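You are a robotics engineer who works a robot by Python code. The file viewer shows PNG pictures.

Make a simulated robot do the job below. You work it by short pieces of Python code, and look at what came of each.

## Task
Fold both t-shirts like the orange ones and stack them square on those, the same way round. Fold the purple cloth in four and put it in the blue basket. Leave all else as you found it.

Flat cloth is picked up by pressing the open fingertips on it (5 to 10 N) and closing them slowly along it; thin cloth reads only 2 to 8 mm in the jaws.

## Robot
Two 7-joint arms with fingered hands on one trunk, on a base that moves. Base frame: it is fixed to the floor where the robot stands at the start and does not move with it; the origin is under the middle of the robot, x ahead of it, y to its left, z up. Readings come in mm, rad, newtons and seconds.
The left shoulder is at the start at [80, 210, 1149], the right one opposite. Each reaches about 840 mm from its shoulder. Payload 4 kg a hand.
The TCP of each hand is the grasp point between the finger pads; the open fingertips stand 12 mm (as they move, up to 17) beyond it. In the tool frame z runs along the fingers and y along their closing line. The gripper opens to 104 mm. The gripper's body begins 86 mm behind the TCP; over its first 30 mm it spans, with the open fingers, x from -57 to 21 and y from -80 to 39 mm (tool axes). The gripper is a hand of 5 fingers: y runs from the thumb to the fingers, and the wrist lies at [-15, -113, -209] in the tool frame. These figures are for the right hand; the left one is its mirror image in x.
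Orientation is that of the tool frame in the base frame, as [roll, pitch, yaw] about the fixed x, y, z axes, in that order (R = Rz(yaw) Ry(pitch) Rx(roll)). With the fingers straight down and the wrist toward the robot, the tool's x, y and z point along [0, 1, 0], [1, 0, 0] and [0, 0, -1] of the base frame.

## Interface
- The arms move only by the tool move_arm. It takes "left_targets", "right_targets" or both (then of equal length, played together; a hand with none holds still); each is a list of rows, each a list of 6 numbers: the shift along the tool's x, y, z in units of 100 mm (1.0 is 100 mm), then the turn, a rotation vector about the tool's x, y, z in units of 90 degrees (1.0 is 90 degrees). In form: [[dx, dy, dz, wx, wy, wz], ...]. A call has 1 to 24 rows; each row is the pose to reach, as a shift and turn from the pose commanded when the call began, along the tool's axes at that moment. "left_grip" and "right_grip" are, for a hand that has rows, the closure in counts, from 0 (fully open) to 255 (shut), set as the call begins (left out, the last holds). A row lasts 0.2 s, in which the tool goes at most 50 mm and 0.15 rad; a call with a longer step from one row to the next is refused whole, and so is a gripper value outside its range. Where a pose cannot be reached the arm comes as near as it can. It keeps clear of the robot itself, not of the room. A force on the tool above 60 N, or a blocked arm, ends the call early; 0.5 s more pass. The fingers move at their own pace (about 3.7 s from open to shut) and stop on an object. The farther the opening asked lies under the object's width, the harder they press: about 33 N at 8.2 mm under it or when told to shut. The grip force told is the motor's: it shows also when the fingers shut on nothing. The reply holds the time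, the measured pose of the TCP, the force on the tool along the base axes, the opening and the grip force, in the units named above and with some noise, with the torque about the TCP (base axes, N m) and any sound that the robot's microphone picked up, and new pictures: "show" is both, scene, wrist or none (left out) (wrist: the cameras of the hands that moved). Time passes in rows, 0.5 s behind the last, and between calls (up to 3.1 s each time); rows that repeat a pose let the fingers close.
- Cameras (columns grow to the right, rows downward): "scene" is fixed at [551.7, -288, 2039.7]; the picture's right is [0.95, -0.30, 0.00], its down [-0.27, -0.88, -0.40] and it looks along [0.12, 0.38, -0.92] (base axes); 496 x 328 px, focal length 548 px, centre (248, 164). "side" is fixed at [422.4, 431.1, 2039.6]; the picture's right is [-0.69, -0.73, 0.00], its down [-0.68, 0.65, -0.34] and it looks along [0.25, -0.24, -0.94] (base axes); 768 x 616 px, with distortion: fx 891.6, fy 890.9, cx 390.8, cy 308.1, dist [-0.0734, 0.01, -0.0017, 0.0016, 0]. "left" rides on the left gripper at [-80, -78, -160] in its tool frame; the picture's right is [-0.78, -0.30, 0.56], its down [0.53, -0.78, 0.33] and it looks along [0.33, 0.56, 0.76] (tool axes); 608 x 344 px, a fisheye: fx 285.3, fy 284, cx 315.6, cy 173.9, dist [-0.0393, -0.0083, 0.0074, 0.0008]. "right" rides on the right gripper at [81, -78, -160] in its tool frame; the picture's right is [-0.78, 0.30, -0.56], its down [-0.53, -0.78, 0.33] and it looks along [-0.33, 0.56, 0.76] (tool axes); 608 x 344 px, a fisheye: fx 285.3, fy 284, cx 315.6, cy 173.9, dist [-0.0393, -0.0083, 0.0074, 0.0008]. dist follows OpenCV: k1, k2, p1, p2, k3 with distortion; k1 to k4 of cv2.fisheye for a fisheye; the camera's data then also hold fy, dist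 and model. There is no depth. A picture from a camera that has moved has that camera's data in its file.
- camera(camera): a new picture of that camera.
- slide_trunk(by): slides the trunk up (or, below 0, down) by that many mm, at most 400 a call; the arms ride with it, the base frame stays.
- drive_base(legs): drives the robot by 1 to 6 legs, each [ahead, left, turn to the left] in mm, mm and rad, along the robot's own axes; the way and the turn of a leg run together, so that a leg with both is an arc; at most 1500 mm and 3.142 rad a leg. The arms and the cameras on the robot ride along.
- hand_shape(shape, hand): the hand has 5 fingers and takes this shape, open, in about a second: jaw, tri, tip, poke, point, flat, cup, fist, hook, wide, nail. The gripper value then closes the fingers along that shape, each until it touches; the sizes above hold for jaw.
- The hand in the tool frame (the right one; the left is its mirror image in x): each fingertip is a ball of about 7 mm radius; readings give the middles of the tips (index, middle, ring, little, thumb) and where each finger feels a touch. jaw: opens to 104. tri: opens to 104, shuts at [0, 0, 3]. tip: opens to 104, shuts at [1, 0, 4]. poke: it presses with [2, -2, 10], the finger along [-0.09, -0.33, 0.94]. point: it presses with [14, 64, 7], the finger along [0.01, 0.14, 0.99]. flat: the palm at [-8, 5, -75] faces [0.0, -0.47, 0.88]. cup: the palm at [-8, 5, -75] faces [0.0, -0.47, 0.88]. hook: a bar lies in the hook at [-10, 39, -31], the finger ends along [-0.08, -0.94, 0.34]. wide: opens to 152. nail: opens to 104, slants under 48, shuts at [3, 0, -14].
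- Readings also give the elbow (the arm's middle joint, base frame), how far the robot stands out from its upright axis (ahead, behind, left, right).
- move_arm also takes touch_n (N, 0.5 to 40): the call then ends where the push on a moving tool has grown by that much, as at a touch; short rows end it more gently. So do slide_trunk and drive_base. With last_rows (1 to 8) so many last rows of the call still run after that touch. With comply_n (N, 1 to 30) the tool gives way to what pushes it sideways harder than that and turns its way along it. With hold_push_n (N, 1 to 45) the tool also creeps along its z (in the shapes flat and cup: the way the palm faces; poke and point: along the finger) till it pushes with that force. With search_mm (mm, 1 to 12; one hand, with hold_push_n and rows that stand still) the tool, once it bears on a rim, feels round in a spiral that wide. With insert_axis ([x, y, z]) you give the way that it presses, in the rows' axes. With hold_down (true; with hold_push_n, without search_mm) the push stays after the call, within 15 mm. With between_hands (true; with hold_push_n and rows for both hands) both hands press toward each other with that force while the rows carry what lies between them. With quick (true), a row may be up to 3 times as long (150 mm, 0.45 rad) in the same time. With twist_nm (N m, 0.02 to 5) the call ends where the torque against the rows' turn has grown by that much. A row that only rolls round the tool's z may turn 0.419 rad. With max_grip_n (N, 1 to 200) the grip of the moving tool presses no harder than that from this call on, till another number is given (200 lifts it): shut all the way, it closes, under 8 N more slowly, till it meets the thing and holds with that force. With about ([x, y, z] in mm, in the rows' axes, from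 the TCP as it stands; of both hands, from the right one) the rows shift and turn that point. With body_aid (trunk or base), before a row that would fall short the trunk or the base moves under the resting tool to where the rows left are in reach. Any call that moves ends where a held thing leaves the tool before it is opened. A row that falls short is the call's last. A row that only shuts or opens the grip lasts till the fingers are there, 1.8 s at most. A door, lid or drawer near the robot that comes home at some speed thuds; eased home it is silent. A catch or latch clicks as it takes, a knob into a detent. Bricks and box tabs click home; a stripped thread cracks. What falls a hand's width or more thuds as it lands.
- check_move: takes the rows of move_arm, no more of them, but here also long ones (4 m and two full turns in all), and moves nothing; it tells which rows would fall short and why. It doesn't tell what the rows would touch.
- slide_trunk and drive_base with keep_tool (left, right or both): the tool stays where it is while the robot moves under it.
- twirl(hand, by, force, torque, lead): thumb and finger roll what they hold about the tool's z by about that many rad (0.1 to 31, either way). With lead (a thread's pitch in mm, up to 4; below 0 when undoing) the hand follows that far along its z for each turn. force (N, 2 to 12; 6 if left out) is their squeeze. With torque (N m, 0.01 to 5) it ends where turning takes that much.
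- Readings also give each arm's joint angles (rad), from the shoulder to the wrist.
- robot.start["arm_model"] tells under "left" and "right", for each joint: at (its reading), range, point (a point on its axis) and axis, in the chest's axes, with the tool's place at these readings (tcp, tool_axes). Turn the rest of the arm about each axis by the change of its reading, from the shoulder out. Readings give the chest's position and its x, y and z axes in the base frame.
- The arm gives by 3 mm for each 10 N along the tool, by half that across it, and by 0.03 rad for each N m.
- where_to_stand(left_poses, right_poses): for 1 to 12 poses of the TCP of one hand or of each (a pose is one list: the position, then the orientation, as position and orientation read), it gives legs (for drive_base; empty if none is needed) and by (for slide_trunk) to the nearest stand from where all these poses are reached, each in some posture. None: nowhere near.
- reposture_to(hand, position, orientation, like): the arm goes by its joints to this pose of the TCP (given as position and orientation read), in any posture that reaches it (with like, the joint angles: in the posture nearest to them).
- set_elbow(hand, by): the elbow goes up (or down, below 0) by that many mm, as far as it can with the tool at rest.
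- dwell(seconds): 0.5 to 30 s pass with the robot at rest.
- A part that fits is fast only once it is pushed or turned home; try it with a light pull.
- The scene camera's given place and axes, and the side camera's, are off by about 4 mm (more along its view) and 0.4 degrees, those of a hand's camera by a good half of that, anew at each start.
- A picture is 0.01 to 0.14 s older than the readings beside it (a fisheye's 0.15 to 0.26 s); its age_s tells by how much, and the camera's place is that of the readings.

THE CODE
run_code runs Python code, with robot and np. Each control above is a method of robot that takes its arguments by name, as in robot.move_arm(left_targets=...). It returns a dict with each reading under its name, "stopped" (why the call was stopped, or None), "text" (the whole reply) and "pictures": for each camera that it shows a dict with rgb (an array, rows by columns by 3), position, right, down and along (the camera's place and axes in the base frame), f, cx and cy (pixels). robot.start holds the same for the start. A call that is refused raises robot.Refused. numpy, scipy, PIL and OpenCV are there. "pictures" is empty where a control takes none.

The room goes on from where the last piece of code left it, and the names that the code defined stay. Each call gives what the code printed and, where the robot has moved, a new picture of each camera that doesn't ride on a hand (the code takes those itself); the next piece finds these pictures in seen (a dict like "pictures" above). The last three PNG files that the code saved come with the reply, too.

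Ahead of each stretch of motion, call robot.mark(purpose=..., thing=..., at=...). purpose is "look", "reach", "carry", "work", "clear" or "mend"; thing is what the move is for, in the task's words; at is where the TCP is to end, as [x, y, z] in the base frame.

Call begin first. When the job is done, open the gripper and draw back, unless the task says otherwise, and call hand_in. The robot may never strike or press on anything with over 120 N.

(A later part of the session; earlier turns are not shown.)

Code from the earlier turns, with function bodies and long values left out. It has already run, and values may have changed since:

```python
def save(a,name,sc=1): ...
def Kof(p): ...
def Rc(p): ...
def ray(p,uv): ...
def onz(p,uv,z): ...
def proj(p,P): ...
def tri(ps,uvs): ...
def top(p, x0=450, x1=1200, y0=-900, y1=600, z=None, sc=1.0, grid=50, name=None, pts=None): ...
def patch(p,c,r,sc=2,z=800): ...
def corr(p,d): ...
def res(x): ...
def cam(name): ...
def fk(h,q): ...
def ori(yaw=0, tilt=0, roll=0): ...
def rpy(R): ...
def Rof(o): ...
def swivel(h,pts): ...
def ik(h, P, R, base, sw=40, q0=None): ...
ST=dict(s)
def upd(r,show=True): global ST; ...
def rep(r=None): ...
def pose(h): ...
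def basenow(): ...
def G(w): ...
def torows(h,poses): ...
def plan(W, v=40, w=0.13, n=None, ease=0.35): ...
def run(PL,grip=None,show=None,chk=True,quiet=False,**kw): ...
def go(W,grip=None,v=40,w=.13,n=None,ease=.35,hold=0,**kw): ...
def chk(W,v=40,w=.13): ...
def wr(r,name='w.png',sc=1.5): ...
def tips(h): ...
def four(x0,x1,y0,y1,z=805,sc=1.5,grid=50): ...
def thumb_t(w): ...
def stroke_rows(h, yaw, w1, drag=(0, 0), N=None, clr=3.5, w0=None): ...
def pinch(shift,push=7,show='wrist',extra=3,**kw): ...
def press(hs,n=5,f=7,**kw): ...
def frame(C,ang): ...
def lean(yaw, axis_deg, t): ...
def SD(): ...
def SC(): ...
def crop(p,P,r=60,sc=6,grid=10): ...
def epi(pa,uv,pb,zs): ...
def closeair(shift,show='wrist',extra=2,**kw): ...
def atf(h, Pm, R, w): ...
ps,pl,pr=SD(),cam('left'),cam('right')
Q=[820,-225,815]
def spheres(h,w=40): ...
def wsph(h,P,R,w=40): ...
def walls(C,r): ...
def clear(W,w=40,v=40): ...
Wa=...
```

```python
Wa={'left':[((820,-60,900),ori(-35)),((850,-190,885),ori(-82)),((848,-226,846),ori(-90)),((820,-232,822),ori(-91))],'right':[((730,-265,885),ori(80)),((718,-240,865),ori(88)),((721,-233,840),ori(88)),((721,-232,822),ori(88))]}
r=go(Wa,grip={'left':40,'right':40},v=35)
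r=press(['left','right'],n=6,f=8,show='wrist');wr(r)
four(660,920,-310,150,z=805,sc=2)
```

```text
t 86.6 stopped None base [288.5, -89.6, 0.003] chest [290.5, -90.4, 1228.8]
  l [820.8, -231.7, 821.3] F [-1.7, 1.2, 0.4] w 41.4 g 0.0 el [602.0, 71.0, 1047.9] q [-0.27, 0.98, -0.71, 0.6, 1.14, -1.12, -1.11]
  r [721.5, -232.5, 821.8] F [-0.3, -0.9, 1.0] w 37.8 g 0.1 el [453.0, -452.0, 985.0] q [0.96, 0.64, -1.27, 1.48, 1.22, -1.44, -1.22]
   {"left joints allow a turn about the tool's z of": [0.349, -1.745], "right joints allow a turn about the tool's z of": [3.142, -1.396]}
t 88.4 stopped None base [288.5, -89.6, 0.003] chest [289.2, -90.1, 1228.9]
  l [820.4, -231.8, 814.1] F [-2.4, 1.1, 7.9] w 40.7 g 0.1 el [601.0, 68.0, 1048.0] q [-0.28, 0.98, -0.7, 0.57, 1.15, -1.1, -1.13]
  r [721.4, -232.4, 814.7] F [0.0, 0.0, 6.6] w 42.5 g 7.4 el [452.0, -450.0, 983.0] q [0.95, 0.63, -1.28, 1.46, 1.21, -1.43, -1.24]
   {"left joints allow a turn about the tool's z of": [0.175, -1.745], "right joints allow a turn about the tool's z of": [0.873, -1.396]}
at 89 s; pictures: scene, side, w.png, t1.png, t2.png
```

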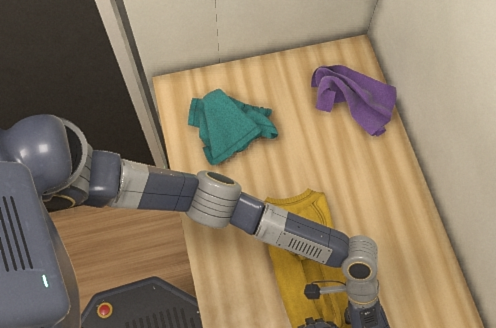

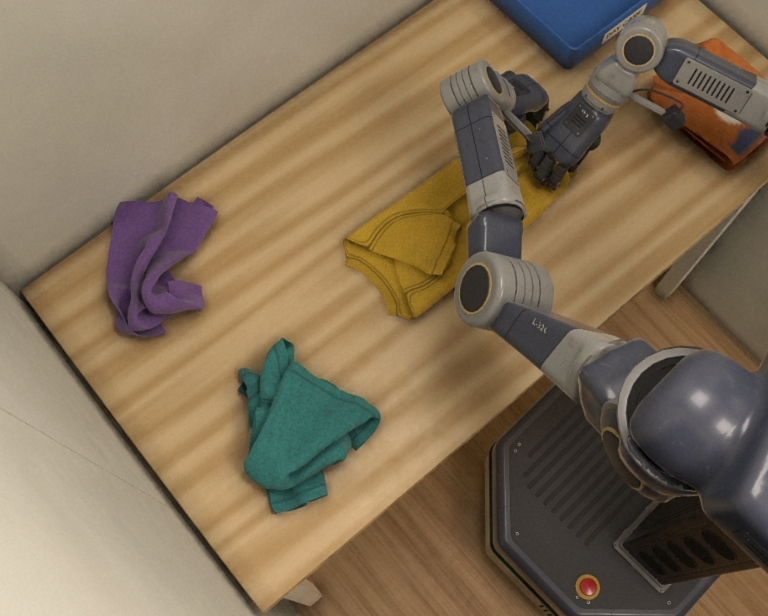

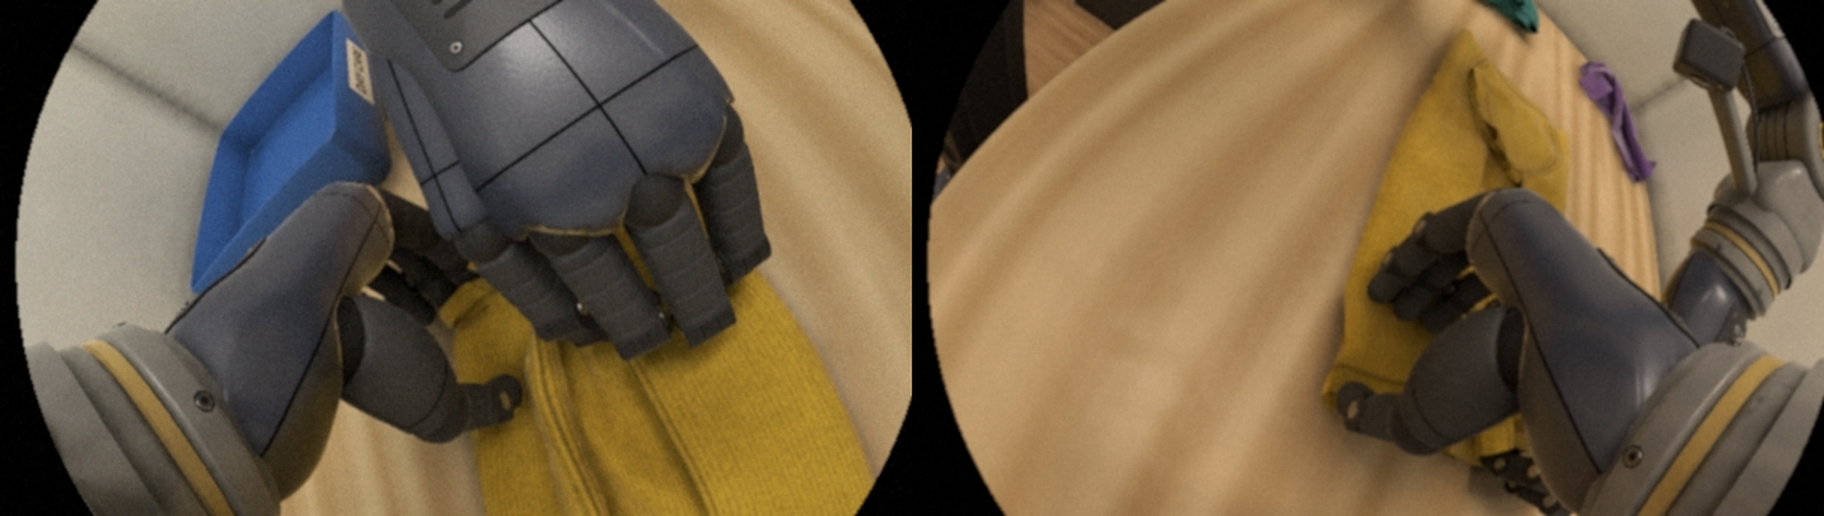

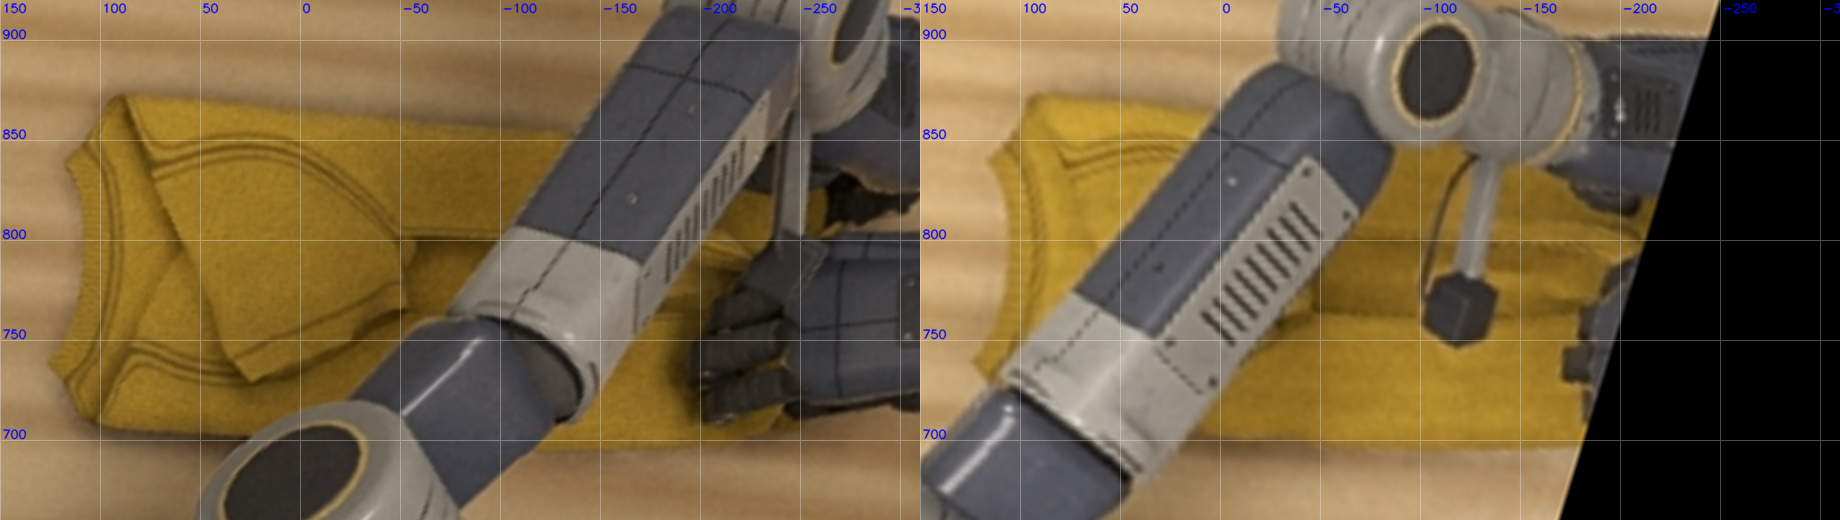

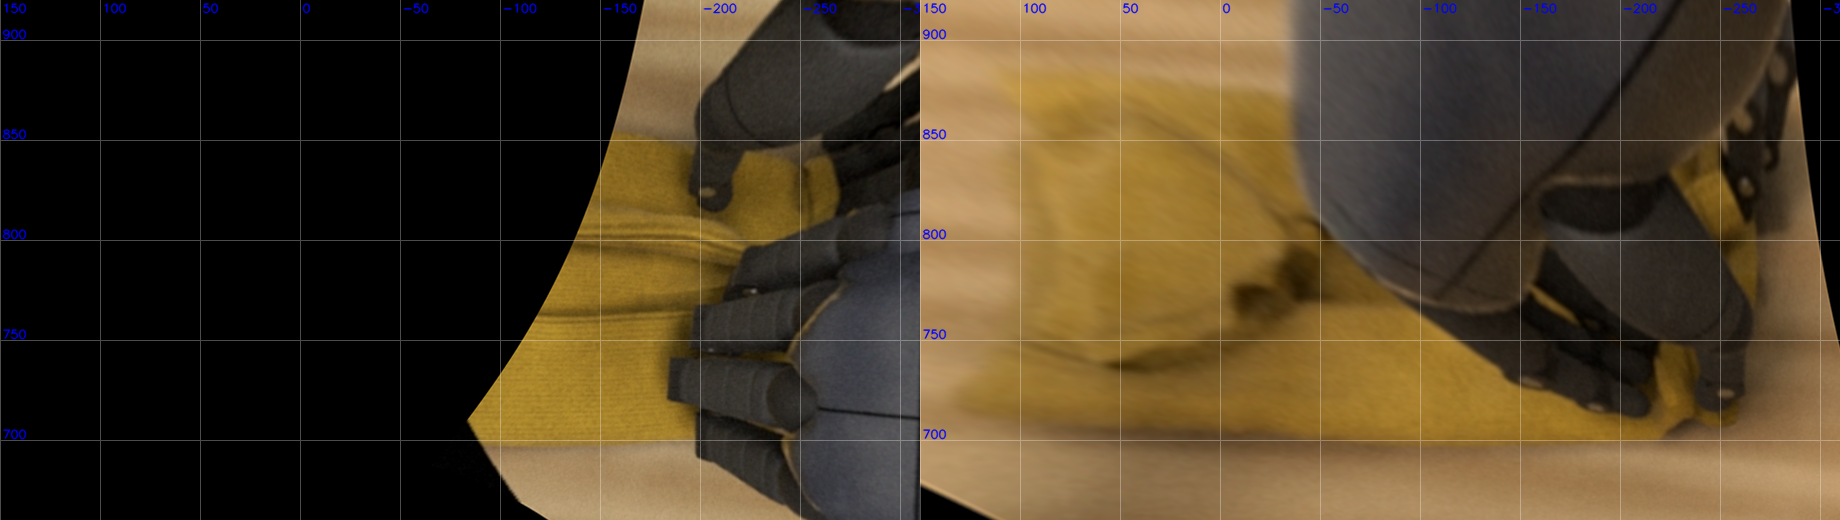

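```python
robot.mark(purpose='work',thing='yellow t-shirt: fold hem up to the collar',at=[835,80,840])
r=pinch({'left':-1,'right':1},push=8,max_grip_n=16);wr(r);print(ST['left_fingertips'],ST['right_fingertips'])
```

```text
t 91.9 stopped None base [288.5, -89.6, 0.003] chest [288.6, -90.2, 1228.8]
  l [820.8, -212.2, 814.8] F [-0.7, 0.1, 7.7] w 0.0 g 16.3 el [598.0, 83.0, 1040.0] q [-0.22, 0.94, -0.7, 0.64, 1.13, -1.13, -1.13]
  r [722.3, -208.5, 814.7] F [-0.9, -2.3, 9.0] w 6.8 g 16.0 el [460.0, -443.0, 982.0] q [0.89, 0.62, -1.27, 1.47, 1.19, -1.4, -1.18]
   {"left joints allow a turn about the tool's z of": [0.349, -1.571], "right joints allow a turn about the tool's z of": [2.967, -1.396]}
[[-5.3, 9.7, 4.5], [12.0, 6.6, 5.5], [26.3, -0.1, -0.5], [43.5, 1.9, -11.7], [-0.1, -9.8, 4.5]] [[6.6, 10.8, 3.6], [-10.9, 9.4, 2.7], [-27.8, 5.7, -0.3], [-43.1, 7.6, -12.5], [1.1, -5.4, 0.6]]
at 92 s; pictures: scene, side, w.png
```

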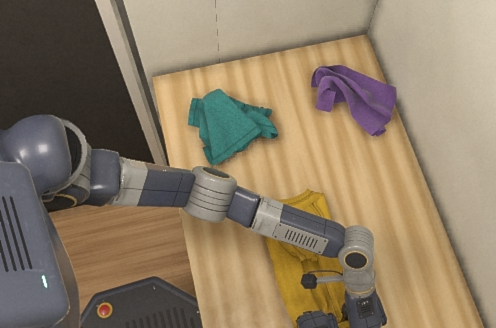

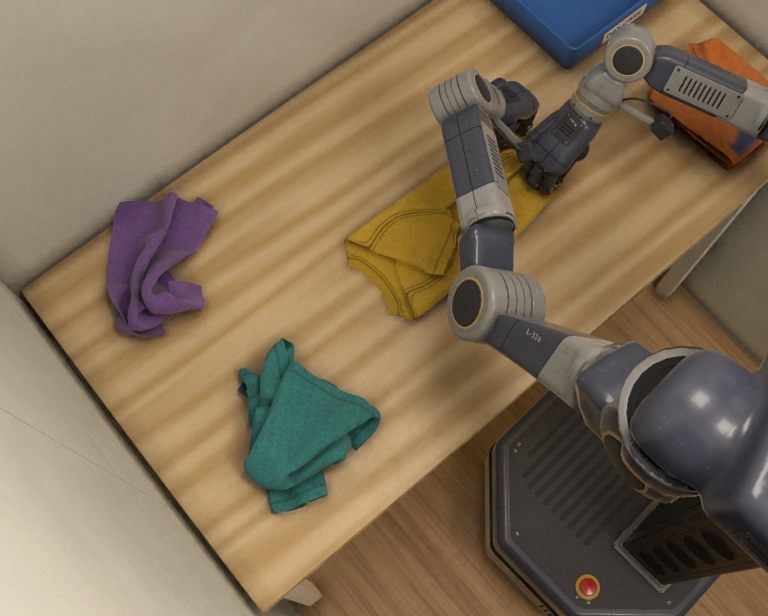

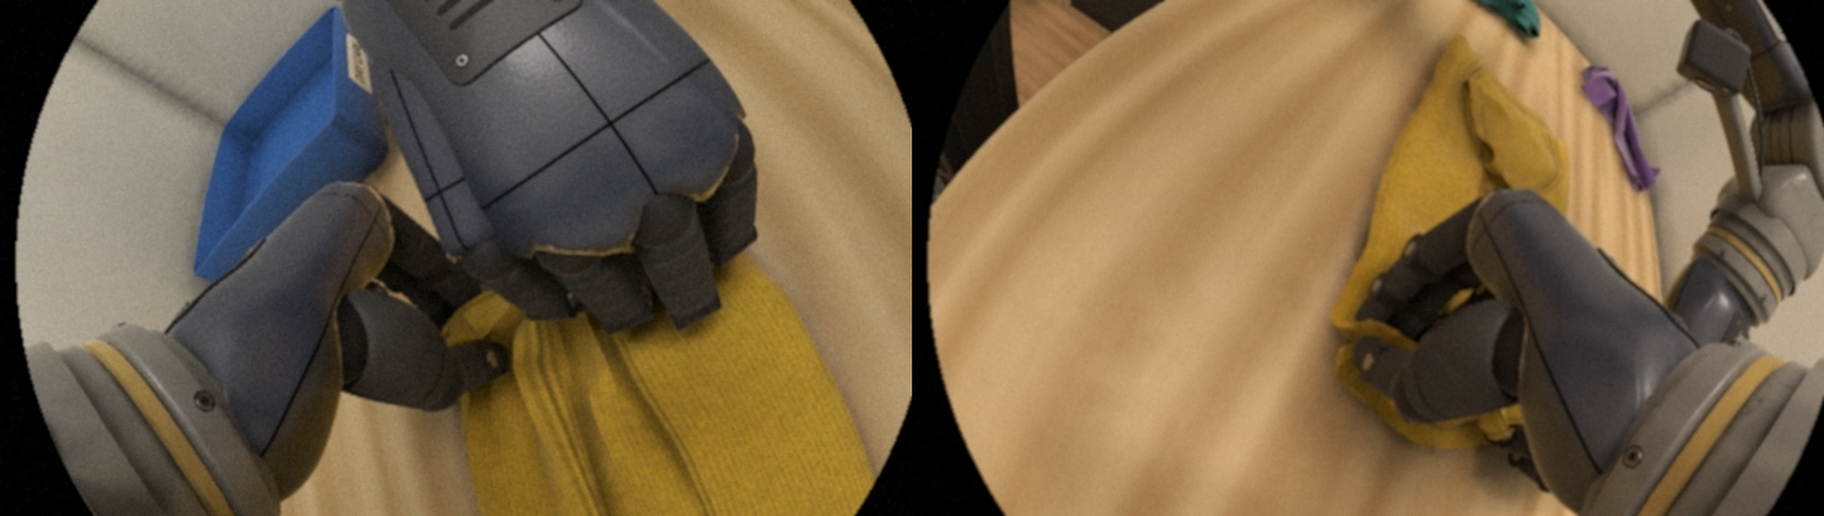

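```python
Wb={'left':[((824,-175,875),lean(-91,-90,4)),((833,-71,938),lean(-91,-90,12))],'right':[((721,-173,875),lean(88,-90,4)),((722,-69,938),lean(88,-90,12))]}
Wc={'left':[((840,20,905),lean(-91,-90,20)),((843,70,848),lean(-91,-90,25))],'right':[((728,24,905),lean(88,-90,20)),((732,75,848),lean(88,-90,25))]}
Wall={h:Wb[h]+Wc[h] for h in Wb};clear(Wall,10);chk(Wall)
r=go(Wb,v=28,show='wrist');wr(r);print(ST['left_fingertips'],ST['right_fingertips'])
```

```text
hand-hand [20, 22, 24, 26, 29, 31, 31, 31, 30, 30] walls b/l/r [225. 211. 295.]
10 every row is in reach
left fingertips at the last pose, as now bent (base frame): [[835.0, 61.0, 842.0], [855.0, 62.0, 841.0], [870.0, 70.0, 843.0], [886.0, 73.0, 855.0], [844.0, 78.0, 835.0]]
right fingertips at the last pose, as now bent (base frame): [[727.0, 84.0, 836.0], [742.0, 82.0, 837.0], [760.0, 79.0, 842.0], [775.0, 85.0, 853.0], [731.0, 70.0, 846.0]]
t 94.8 stopped None base [288.5, -89.6, 0.003] chest [290.9, -89.2, 1229.0]
  l [832.8, -69.8, 933.3] F [-1.2, 1.4, 1.3] w 0.0 g 16.0 el [577.0, 178.0, 1022.0] q [0.21, 0.87, -0.57, 1.08, 1.25, -1.53, -1.19]
  r [721.9, -67.9, 934.1] F [-1.0, 0.5, 1.1] w 4.7 g 15.9 el [598.0, -383.0, 1055.0] q [0.28, 0.98, -1.15, 1.54, 1.13, -1.51, -0.48]
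   {"left joints allow a turn about the tool's z of": [1.222, -1.745], "right joints allow a turn about the tool's z of": [2.793, -1.571]}
[[-7.9, 8.7, 5.4], [11.2, 8.0, 6.1], [26.3, -0.1, -0.5], [43.5, 1.9, -11.7], [-0.1, -9.8, 4.5]] [[7.3, 9.6, 3.6], [-11.0, 10.2, 4.6], [-28.1, 4.2, 1.2], [-43.0, 5.4, -12.1], [0.3, -6.7, 0.6]]
at 95 s; pictures: scene, side, w.png
```

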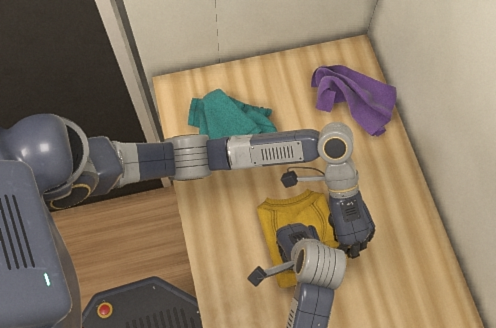

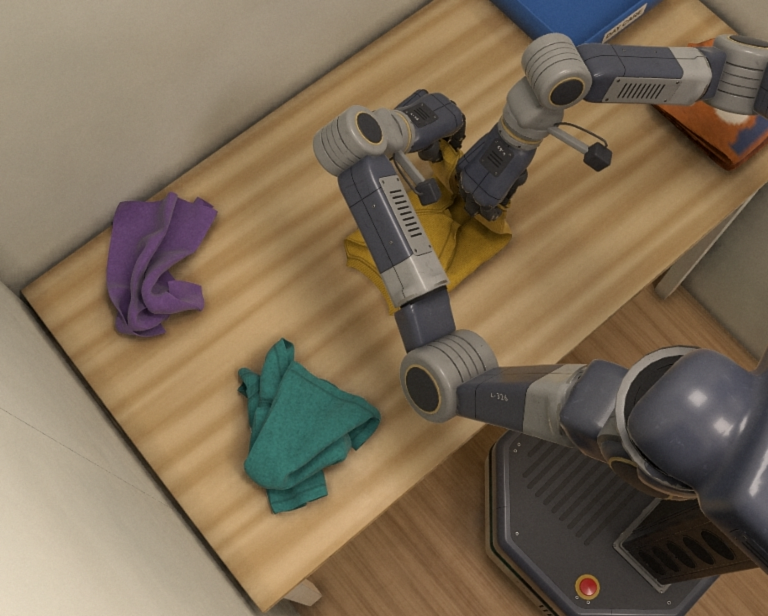

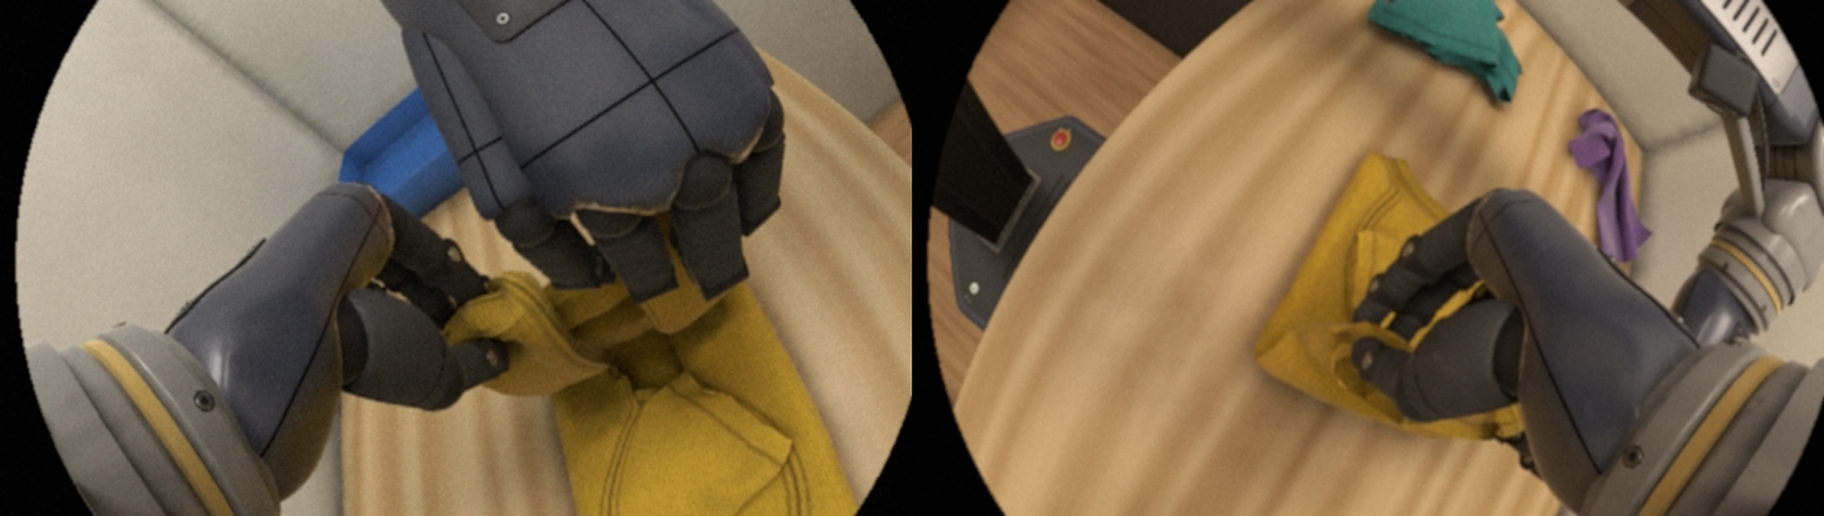

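```python
r=go(Wc,v=25,show='wrist');wr(r)
four(660,920,-150,200,z=812,sc=2)
```

```text
t 97.5 stopped None base [288.5, -89.6, 0.003] chest [291.0, -87.9, 1229.2]
  l [844.0, 69.6, 847.4] F [-0.5, 0.1, 1.9] w 0.0 g 15.8 el [560.0, 217.0, 1020.0] q [0.42, 0.86, -0.46, 0.59, 1.41, -1.64, -1.81]
  r [732.6, 74.8, 848.2] F [-1.8, 0.8, -0.5] w 4.7 g 16.2 el [622.0, -217.0, 1092.0] q [-0.38, 1.12, -1.17, 0.8, 1.06, -1.32, -0.44]
   {"left joints allow a turn about the tool's z of": [0.349, -1.571], "right joints allow a turn about the tool's z of": [1.396, -0.524]}
at 100 s; pictures: scene, side, w.png, t1.png, t2.png
```

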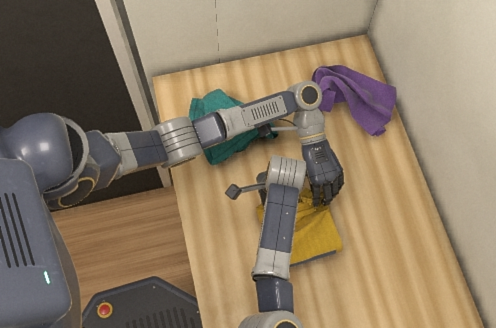

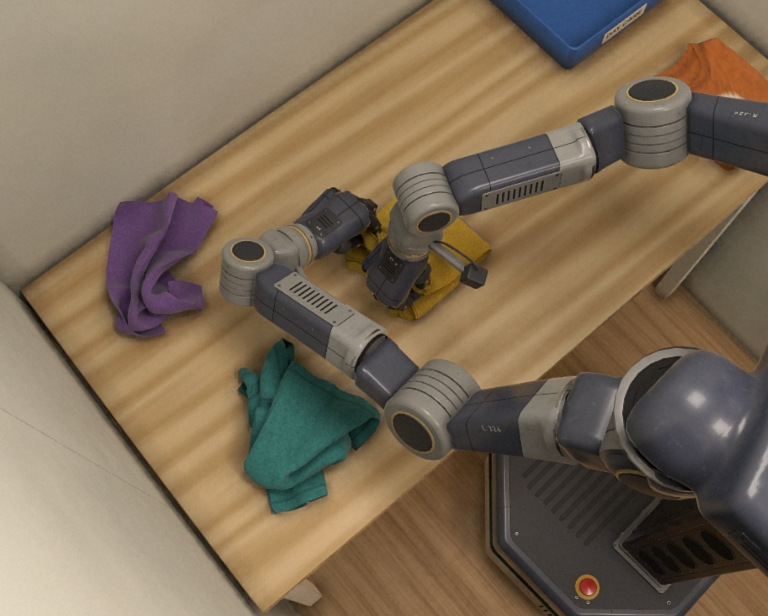

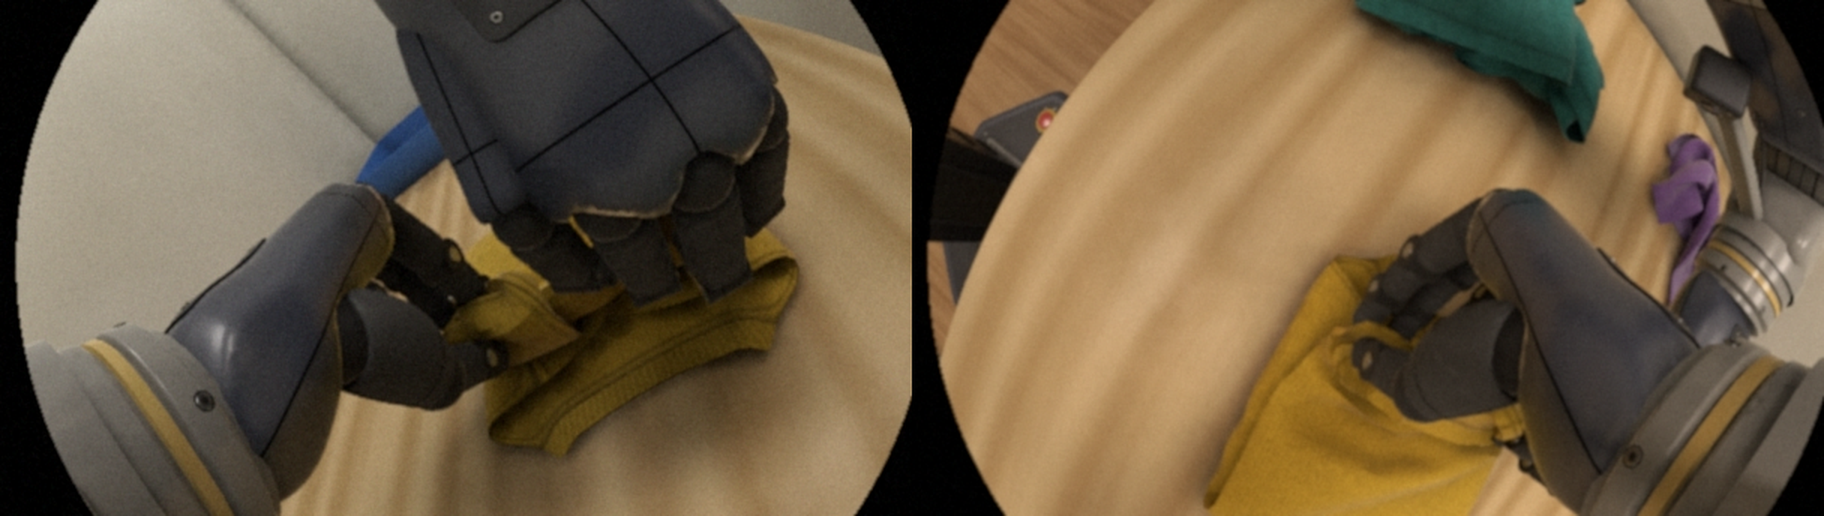

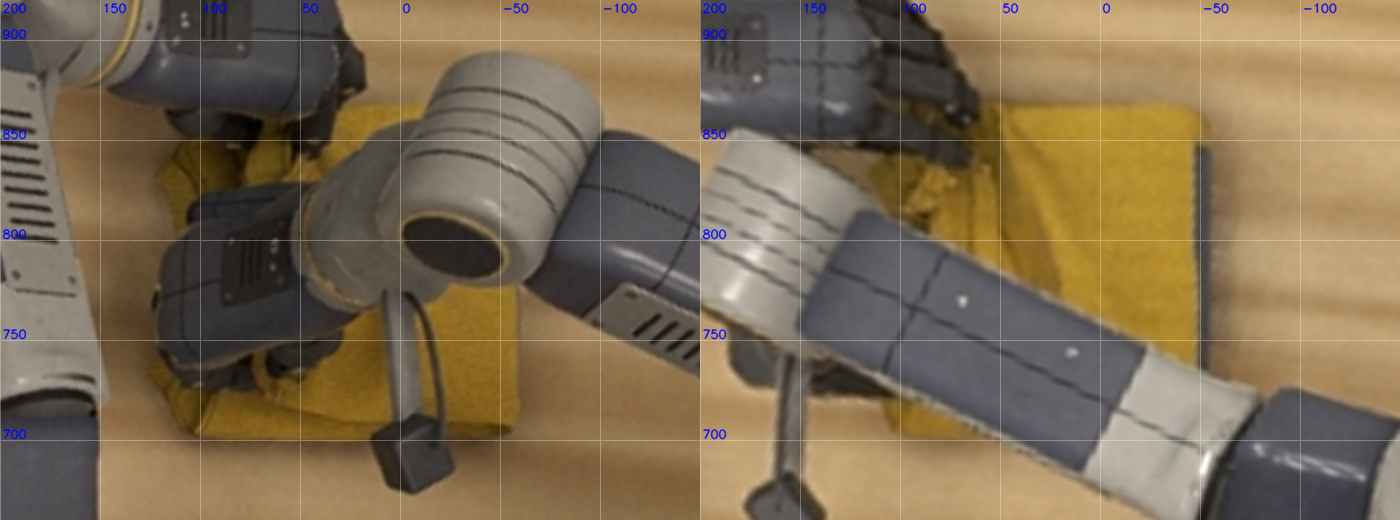

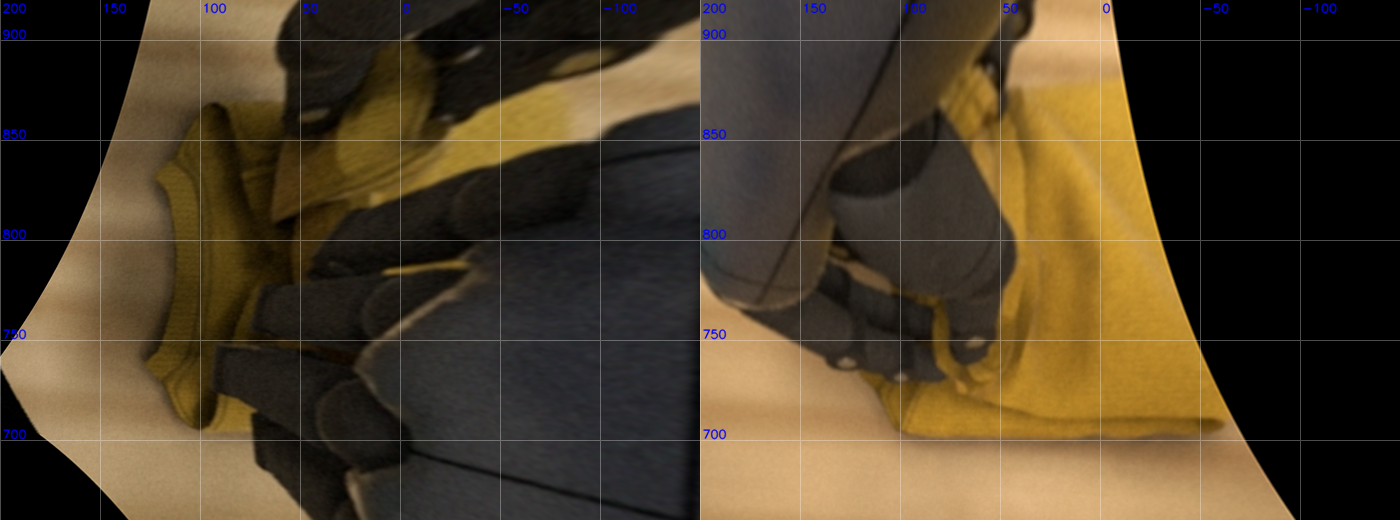

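```python
Pl,Rl=pose('left');Pr,Rr=pose('right')
r=go({'left':[(Pl+[-2,-14,-9],Rl)],'right':[(Pr+[-3,-14,-9],Rr)]},n=3,quiet=True)
robot.mark(purpose='clear',thing='yellow t-shirt',at=[850,100,920])
Pl,Rl=pose('left');Pr,Rr=pose('right')
r=go({'left':[(Pl+[0,0,4],Rl)],'right':[(Pr+[0,0,4],Rr)]},grip={'left':26,'right':28},n=4,quiet=True)
Wd={'left':[(Pl+[0,25,8],Rl),(Pl+[5,45,45],lean(-91,-90,18)),((850,70,930),ori(-90,0))],'right':[(Pr+[0,25,8],Rr),(Pr+[-10,40,45],lean(80,-90,15)),((650,0,930),ori(55))]}
clear(Wd,28);chk(Wd)
r=go(Wd,v=25,show='wrist');wr(r)
four(660,920,-150,200,z=815,sc=2)
```

```text
hand-hand [31, 36, 47, 58, 77, 100, 121] walls b/l/r [217. 194. 491.]
7 every row is in reach
left fingertips at the last pose, as now bent (base frame): [[844.0, 50.0, 926.0], [861.0, 50.0, 926.0], [878.0, 50.0, 930.0], [893.0, 48.0, 942.0], [850.0, 91.0, 927.0]]
right fingertips at the last pose, as now bent (base frame): [[657.0, 20.0, 926.0], [671.0, 10.0, 926.0], [685.0, 0.0, 930.0], [699.0, -6.0, 942.0], [637.0, -19.0, 927.0]]
t 108.4 stopped None base [288.5, -89.6, 0.003] chest [291.0, -88.1, 1228.9]
  l [851.2, 69.8, 930.2] F [-0.6, 3.2, 0.0] w 26.6 g 0.1 el [581.0, 228.0, 1048.0] q [0.41, 0.98, -0.64, 1.0, 1.18, -1.7, -1.32]
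  r [650.0, -0.5, 929.2] F [-0.3, -0.3, -0.4] w 28.1 g 0.0 el [553.0, -370.0, 1003.0] q [0.27, 0.74, -1.32, 1.92, 0.55, -1.38, 0.38]
   {"left joints allow a turn about the tool's z of": [1.047, -2.793], "right joints allow a turn about the tool's z of": [1.047, -3.491]}
at 108 s; pictures: scene, side, w.png, t1.png, t2.png
```

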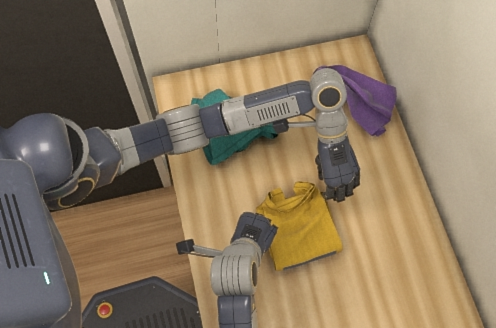

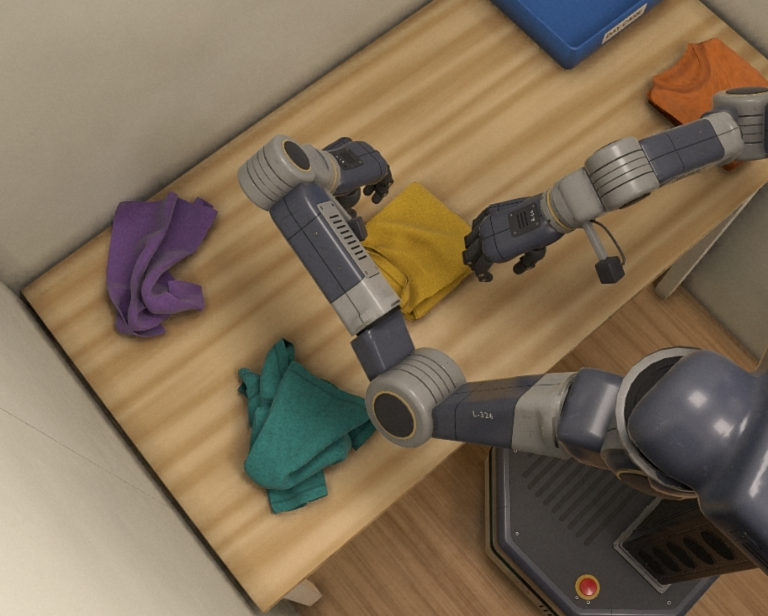

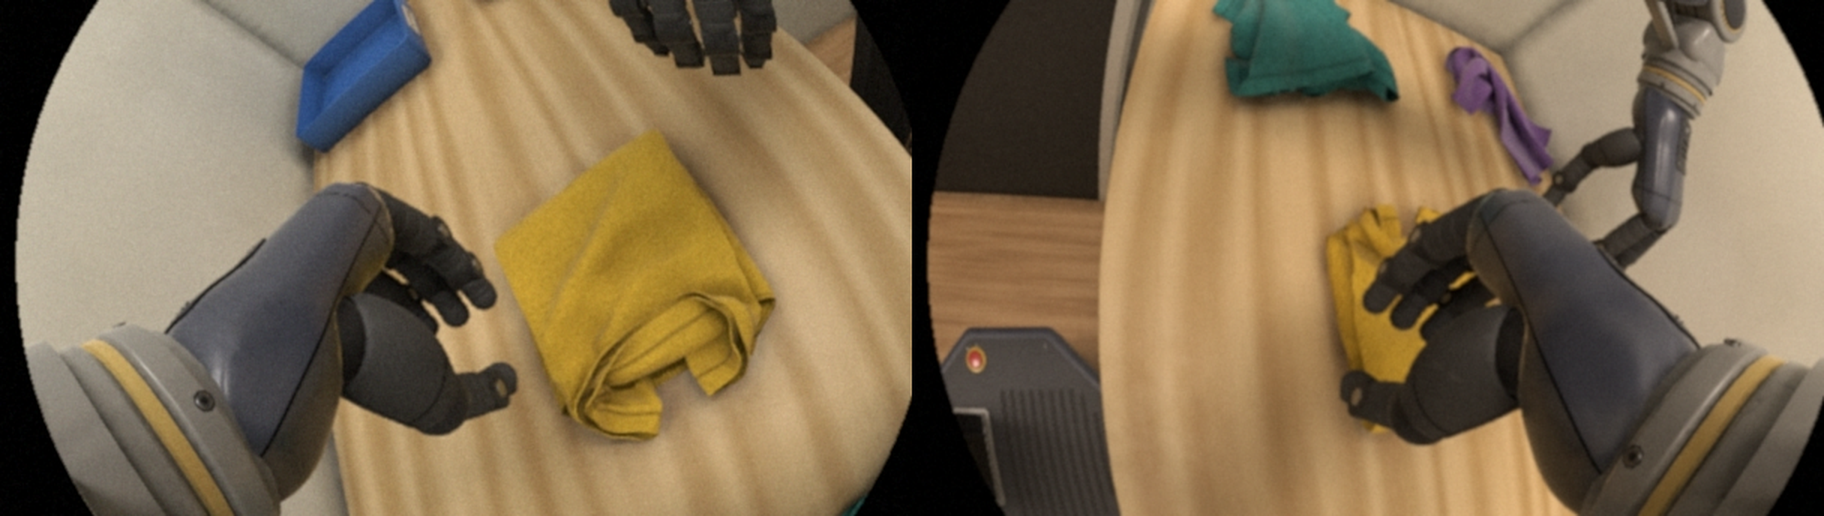

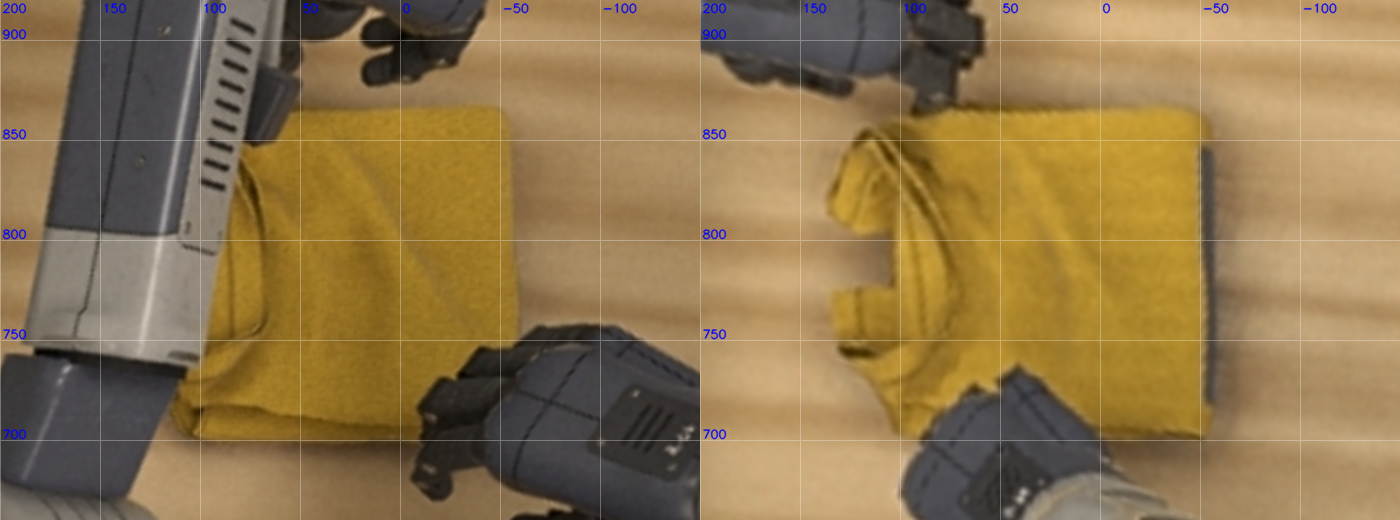

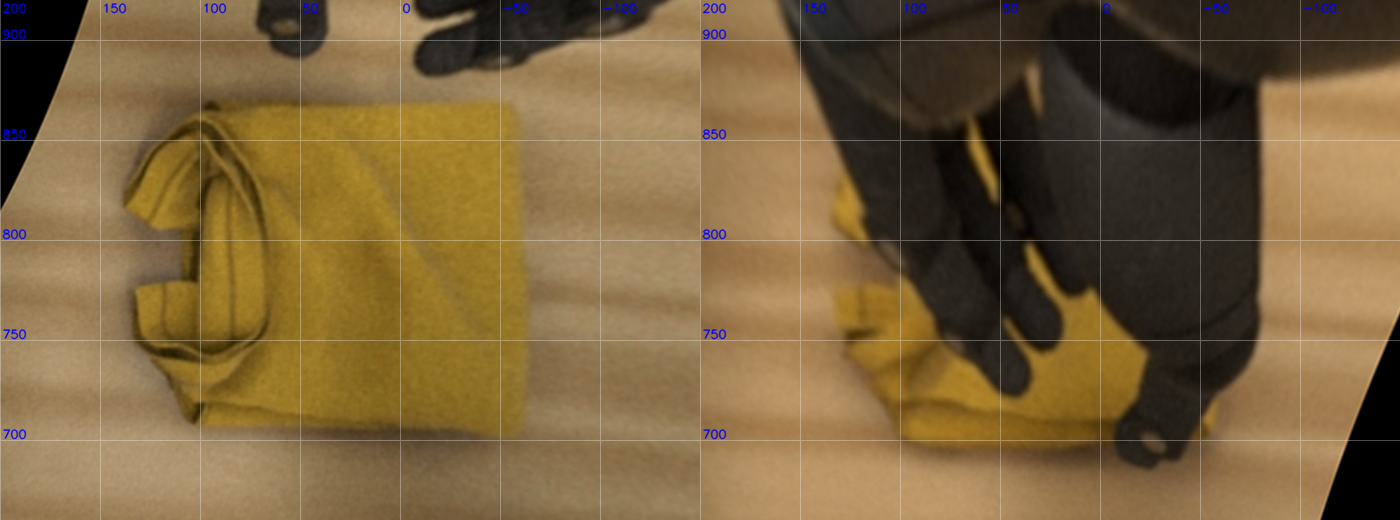

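```python
robot.mark(purpose='work',thing='yellow t-shirt: smooth the hem',at=[780,70,822])
Wd={'left':[((880,40,960),ori(-90)),((900,0,975),ori(-90))],'right':[((750,15,900),ori(80,4)),((778,22,832),ori(88,10))]}
clear(Wd,28);chk(Wd)
```

```text
hand-hand [100, 79, 63, 53, 49, 55] walls b/l/r [162. 290. 477.]
6 every row is in reach
left fingertips at the last pose, as now bent (base frame): [[893.0, -20.0, 971.0], [910.0, -20.0, 971.0], [927.0, -20.0, 975.0], [942.0, -22.0, 987.0], [899.0, 21.0, 972.0]]
right fingertips at the last pose, as now bent (base frame): [[773.0, 43.0, 832.0], [790.0, 42.0, 832.0], [807.0, 41.0, 836.0], [822.0, 41.0, 848.0], [777.0, 0.0, 826.0]]
at 108 s; pictures: scene, side
```

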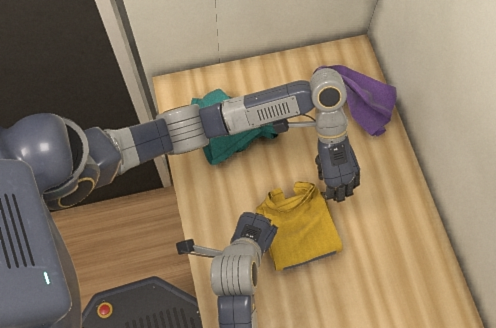

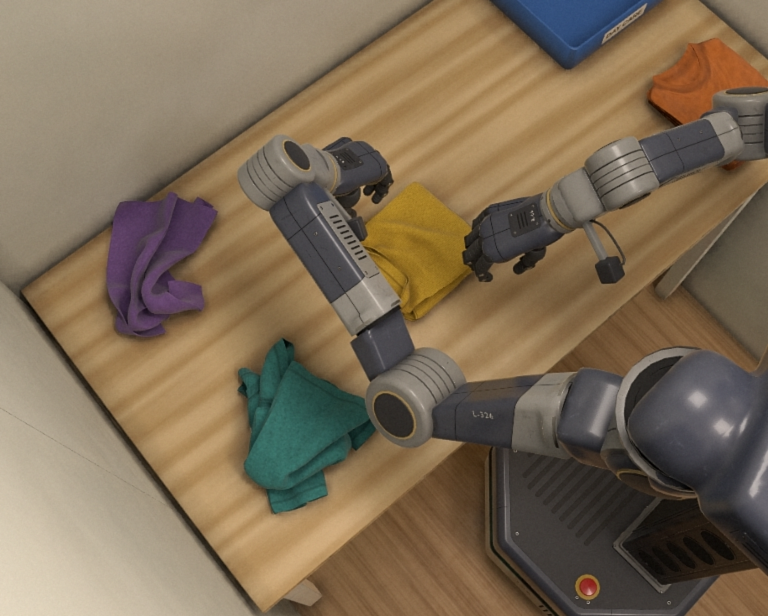

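```python
Wd={'left':[((815,45,885),ori(-90,-4)),((790,28,834),ori(-90,-10))],'right':[((650,-90,935),ori(25)),((670,-190,930),ori(-5))]}
clear(Wd,28);chk(Wd)
r=go(Wd,grip={'left':16,'right':50},v=30)
r=press(['left'],n=8,f=5,show='wrist');wr(r)
```

```text
hand-hand [119, 120, 125, 130, 134, 140, 150, 162, 174] walls b/l/r [221. 296. 395.]
9 every row is in reach
left fingertips at the last pose, as now bent (base frame): [[783.0, 9.0, 826.0], [800.0, 9.0, 826.0], [817.0, 8.0, 830.0], [832.0, 4.0, 842.0], [789.0, 49.0, 835.0]]
right fingertips at the last pose, as now bent (base frame): [[691.0, -186.0, 927.0], [690.0, -203.0, 927.0], [688.0, -220.0, 931.0], [690.0, -235.0, 943.0], [648.0, -188.0, 928.0]]
t 110.9 stopped None base [288.5, -89.6, 0.003] chest [290.0, -89.0, 1230.0]
  l [788.9, 27.0, 834.0] F [0.3, 0.9, 0.0] w 15.1 g 0.0 el [529.0, 211.0, 994.0] q [0.43, 0.71, -0.82, 1.23, 0.94, -1.57, -1.19]
  r [669.9, -190.8, 931.3] F [0.1, 0.2, 1.5] w 48.6 g 0.0 el [442.0, -408.0, 960.0] q [0.82, 0.45, -1.54, 2.22, -0.05, -1.81, 0.88]
   {"left joints allow a turn about the tool's z of": [1.92, -4.189], "right joints allow a turn about the tool's z of": [0.349, -4.538]}
t 112.7 stopped None base [288.5, -89.6, 0.003] chest [289.9, -89.2, 1229.9]
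  l [789.1, 28.2, 826.3] F [0.6, 0.0, 1.5] w 15.8 g 0.2 el [527.0, 210.0, 992.0] q [0.43, 0.7, -0.82, 1.22, 0.94, -1.55, -1.21]
  r [670.1, -190.8, 931.1] F [-0.3, 0.2, 2.1] w 48.6 g 0.1 el [442.0, -408.0, 960.0] q [0.82, 0.45, -1.54, 2.22, -0.04, -1.81, 0.88]
   {"left joints allow a turn about the tool's z of": [1.92, -4.189]}
at 113 s; pictures: scene, side, w.png
```

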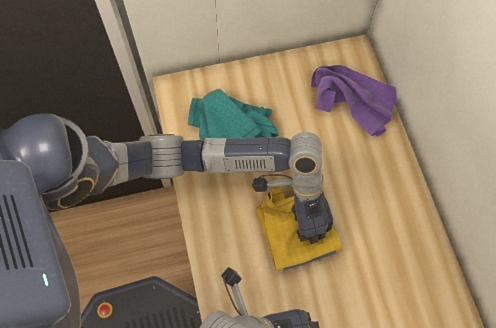

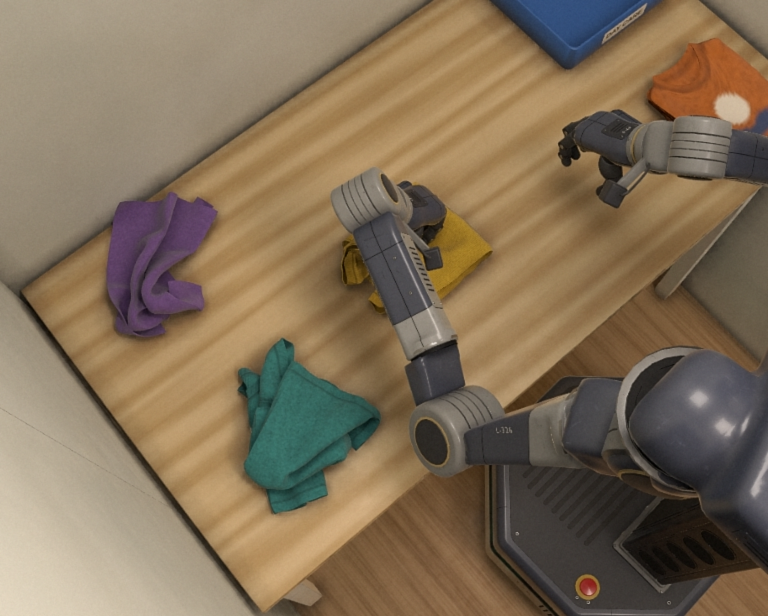

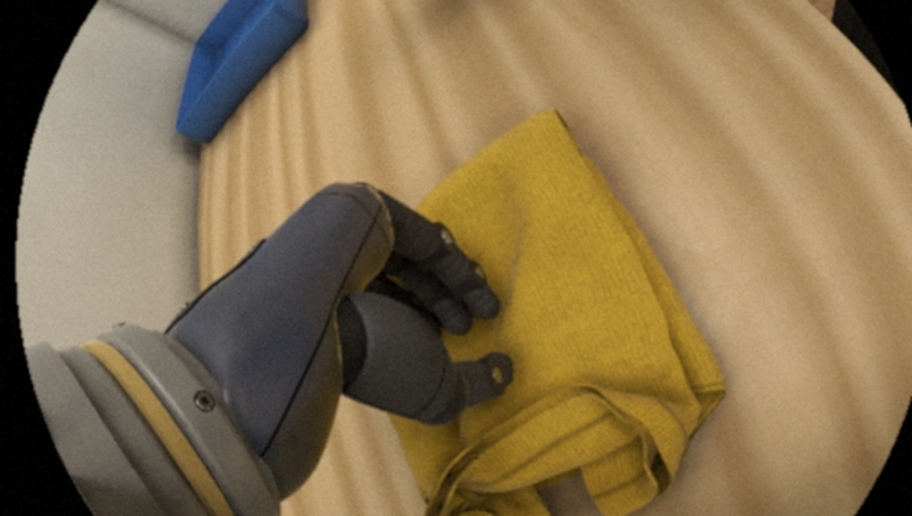

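```python
P,R=pose('left')
r=go({'left':[(P+[0,0,-3],R)]},n=3,hold_push_n=5)
def fing_t(h,w): return np.array([11 if h=='left' else -11,w/2+7,4])
def stroke_thumb(h,yaw,w1,N,clr=6):
    P,R=pose(h);w0=ST[h+'_gripper_width'];T0=P+R@fing_t(h,w0);L=[]
    for i in range(N):
        w=min(w1,w0+5.6*(i+1.3));t=min(10,np.degrees((clr-1)/(w+15)));Rn=ori(yaw,-t)
        L.append((T0-Rn@fing_t(h,w),Rn))
    return L
r=run({'left':stroke_thumb('left',-90,104,16)},grip={'left':104},show='wrist');wr(r)
```

```text
t 114.0 stopped None base [288.5, -89.6, 0.003] chest [289.7, -89.4, 1230.0]
  l [789.0, 28.6, 822.6] F [-1.0, 0.2, 3.6] w 15.8 g 0.0 el [526.0, 210.0, 991.0] q [0.43, 0.7, -0.82, 1.21, 0.94, -1.54, -1.22]
  r [669.9, -190.9, 931.2] F [-0.3, 0.2, 2.1] w 48.6 g 0.1 el [442.0, -408.0, 960.0] q [0.82, 0.45, -1.54, 2.22, -0.04, -1.81, 0.88]
   {"left joints allow a turn about the tool's z of": [1.92, -4.189]}
t 117.8 stopped None base [288.5, -89.6, 0.003] chest [289.7, -89.2, 1229.9]
  l [789.0, 73.8, 822.1] F [-0.3, 0.8, 1.9] w 96.1 g 0.1 el [509.0, 225.0, 987.0] q [0.55, 0.67, -0.75, 1.16, 1.04, -1.59, -1.4]
  r [670.0, -190.8, 931.2] F [-1.0, 0.1, 0.9] w 48.6 g 0.1 el [442.0, -408.0, 960.0] q [0.82, 0.45, -1.54, 2.22, -0.04, -1.81, 0.88]
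   {"left joints allow a turn about the tool's z of": [1.92, -3.142]}
at 118 s; pictures: scene, side, w.png
```

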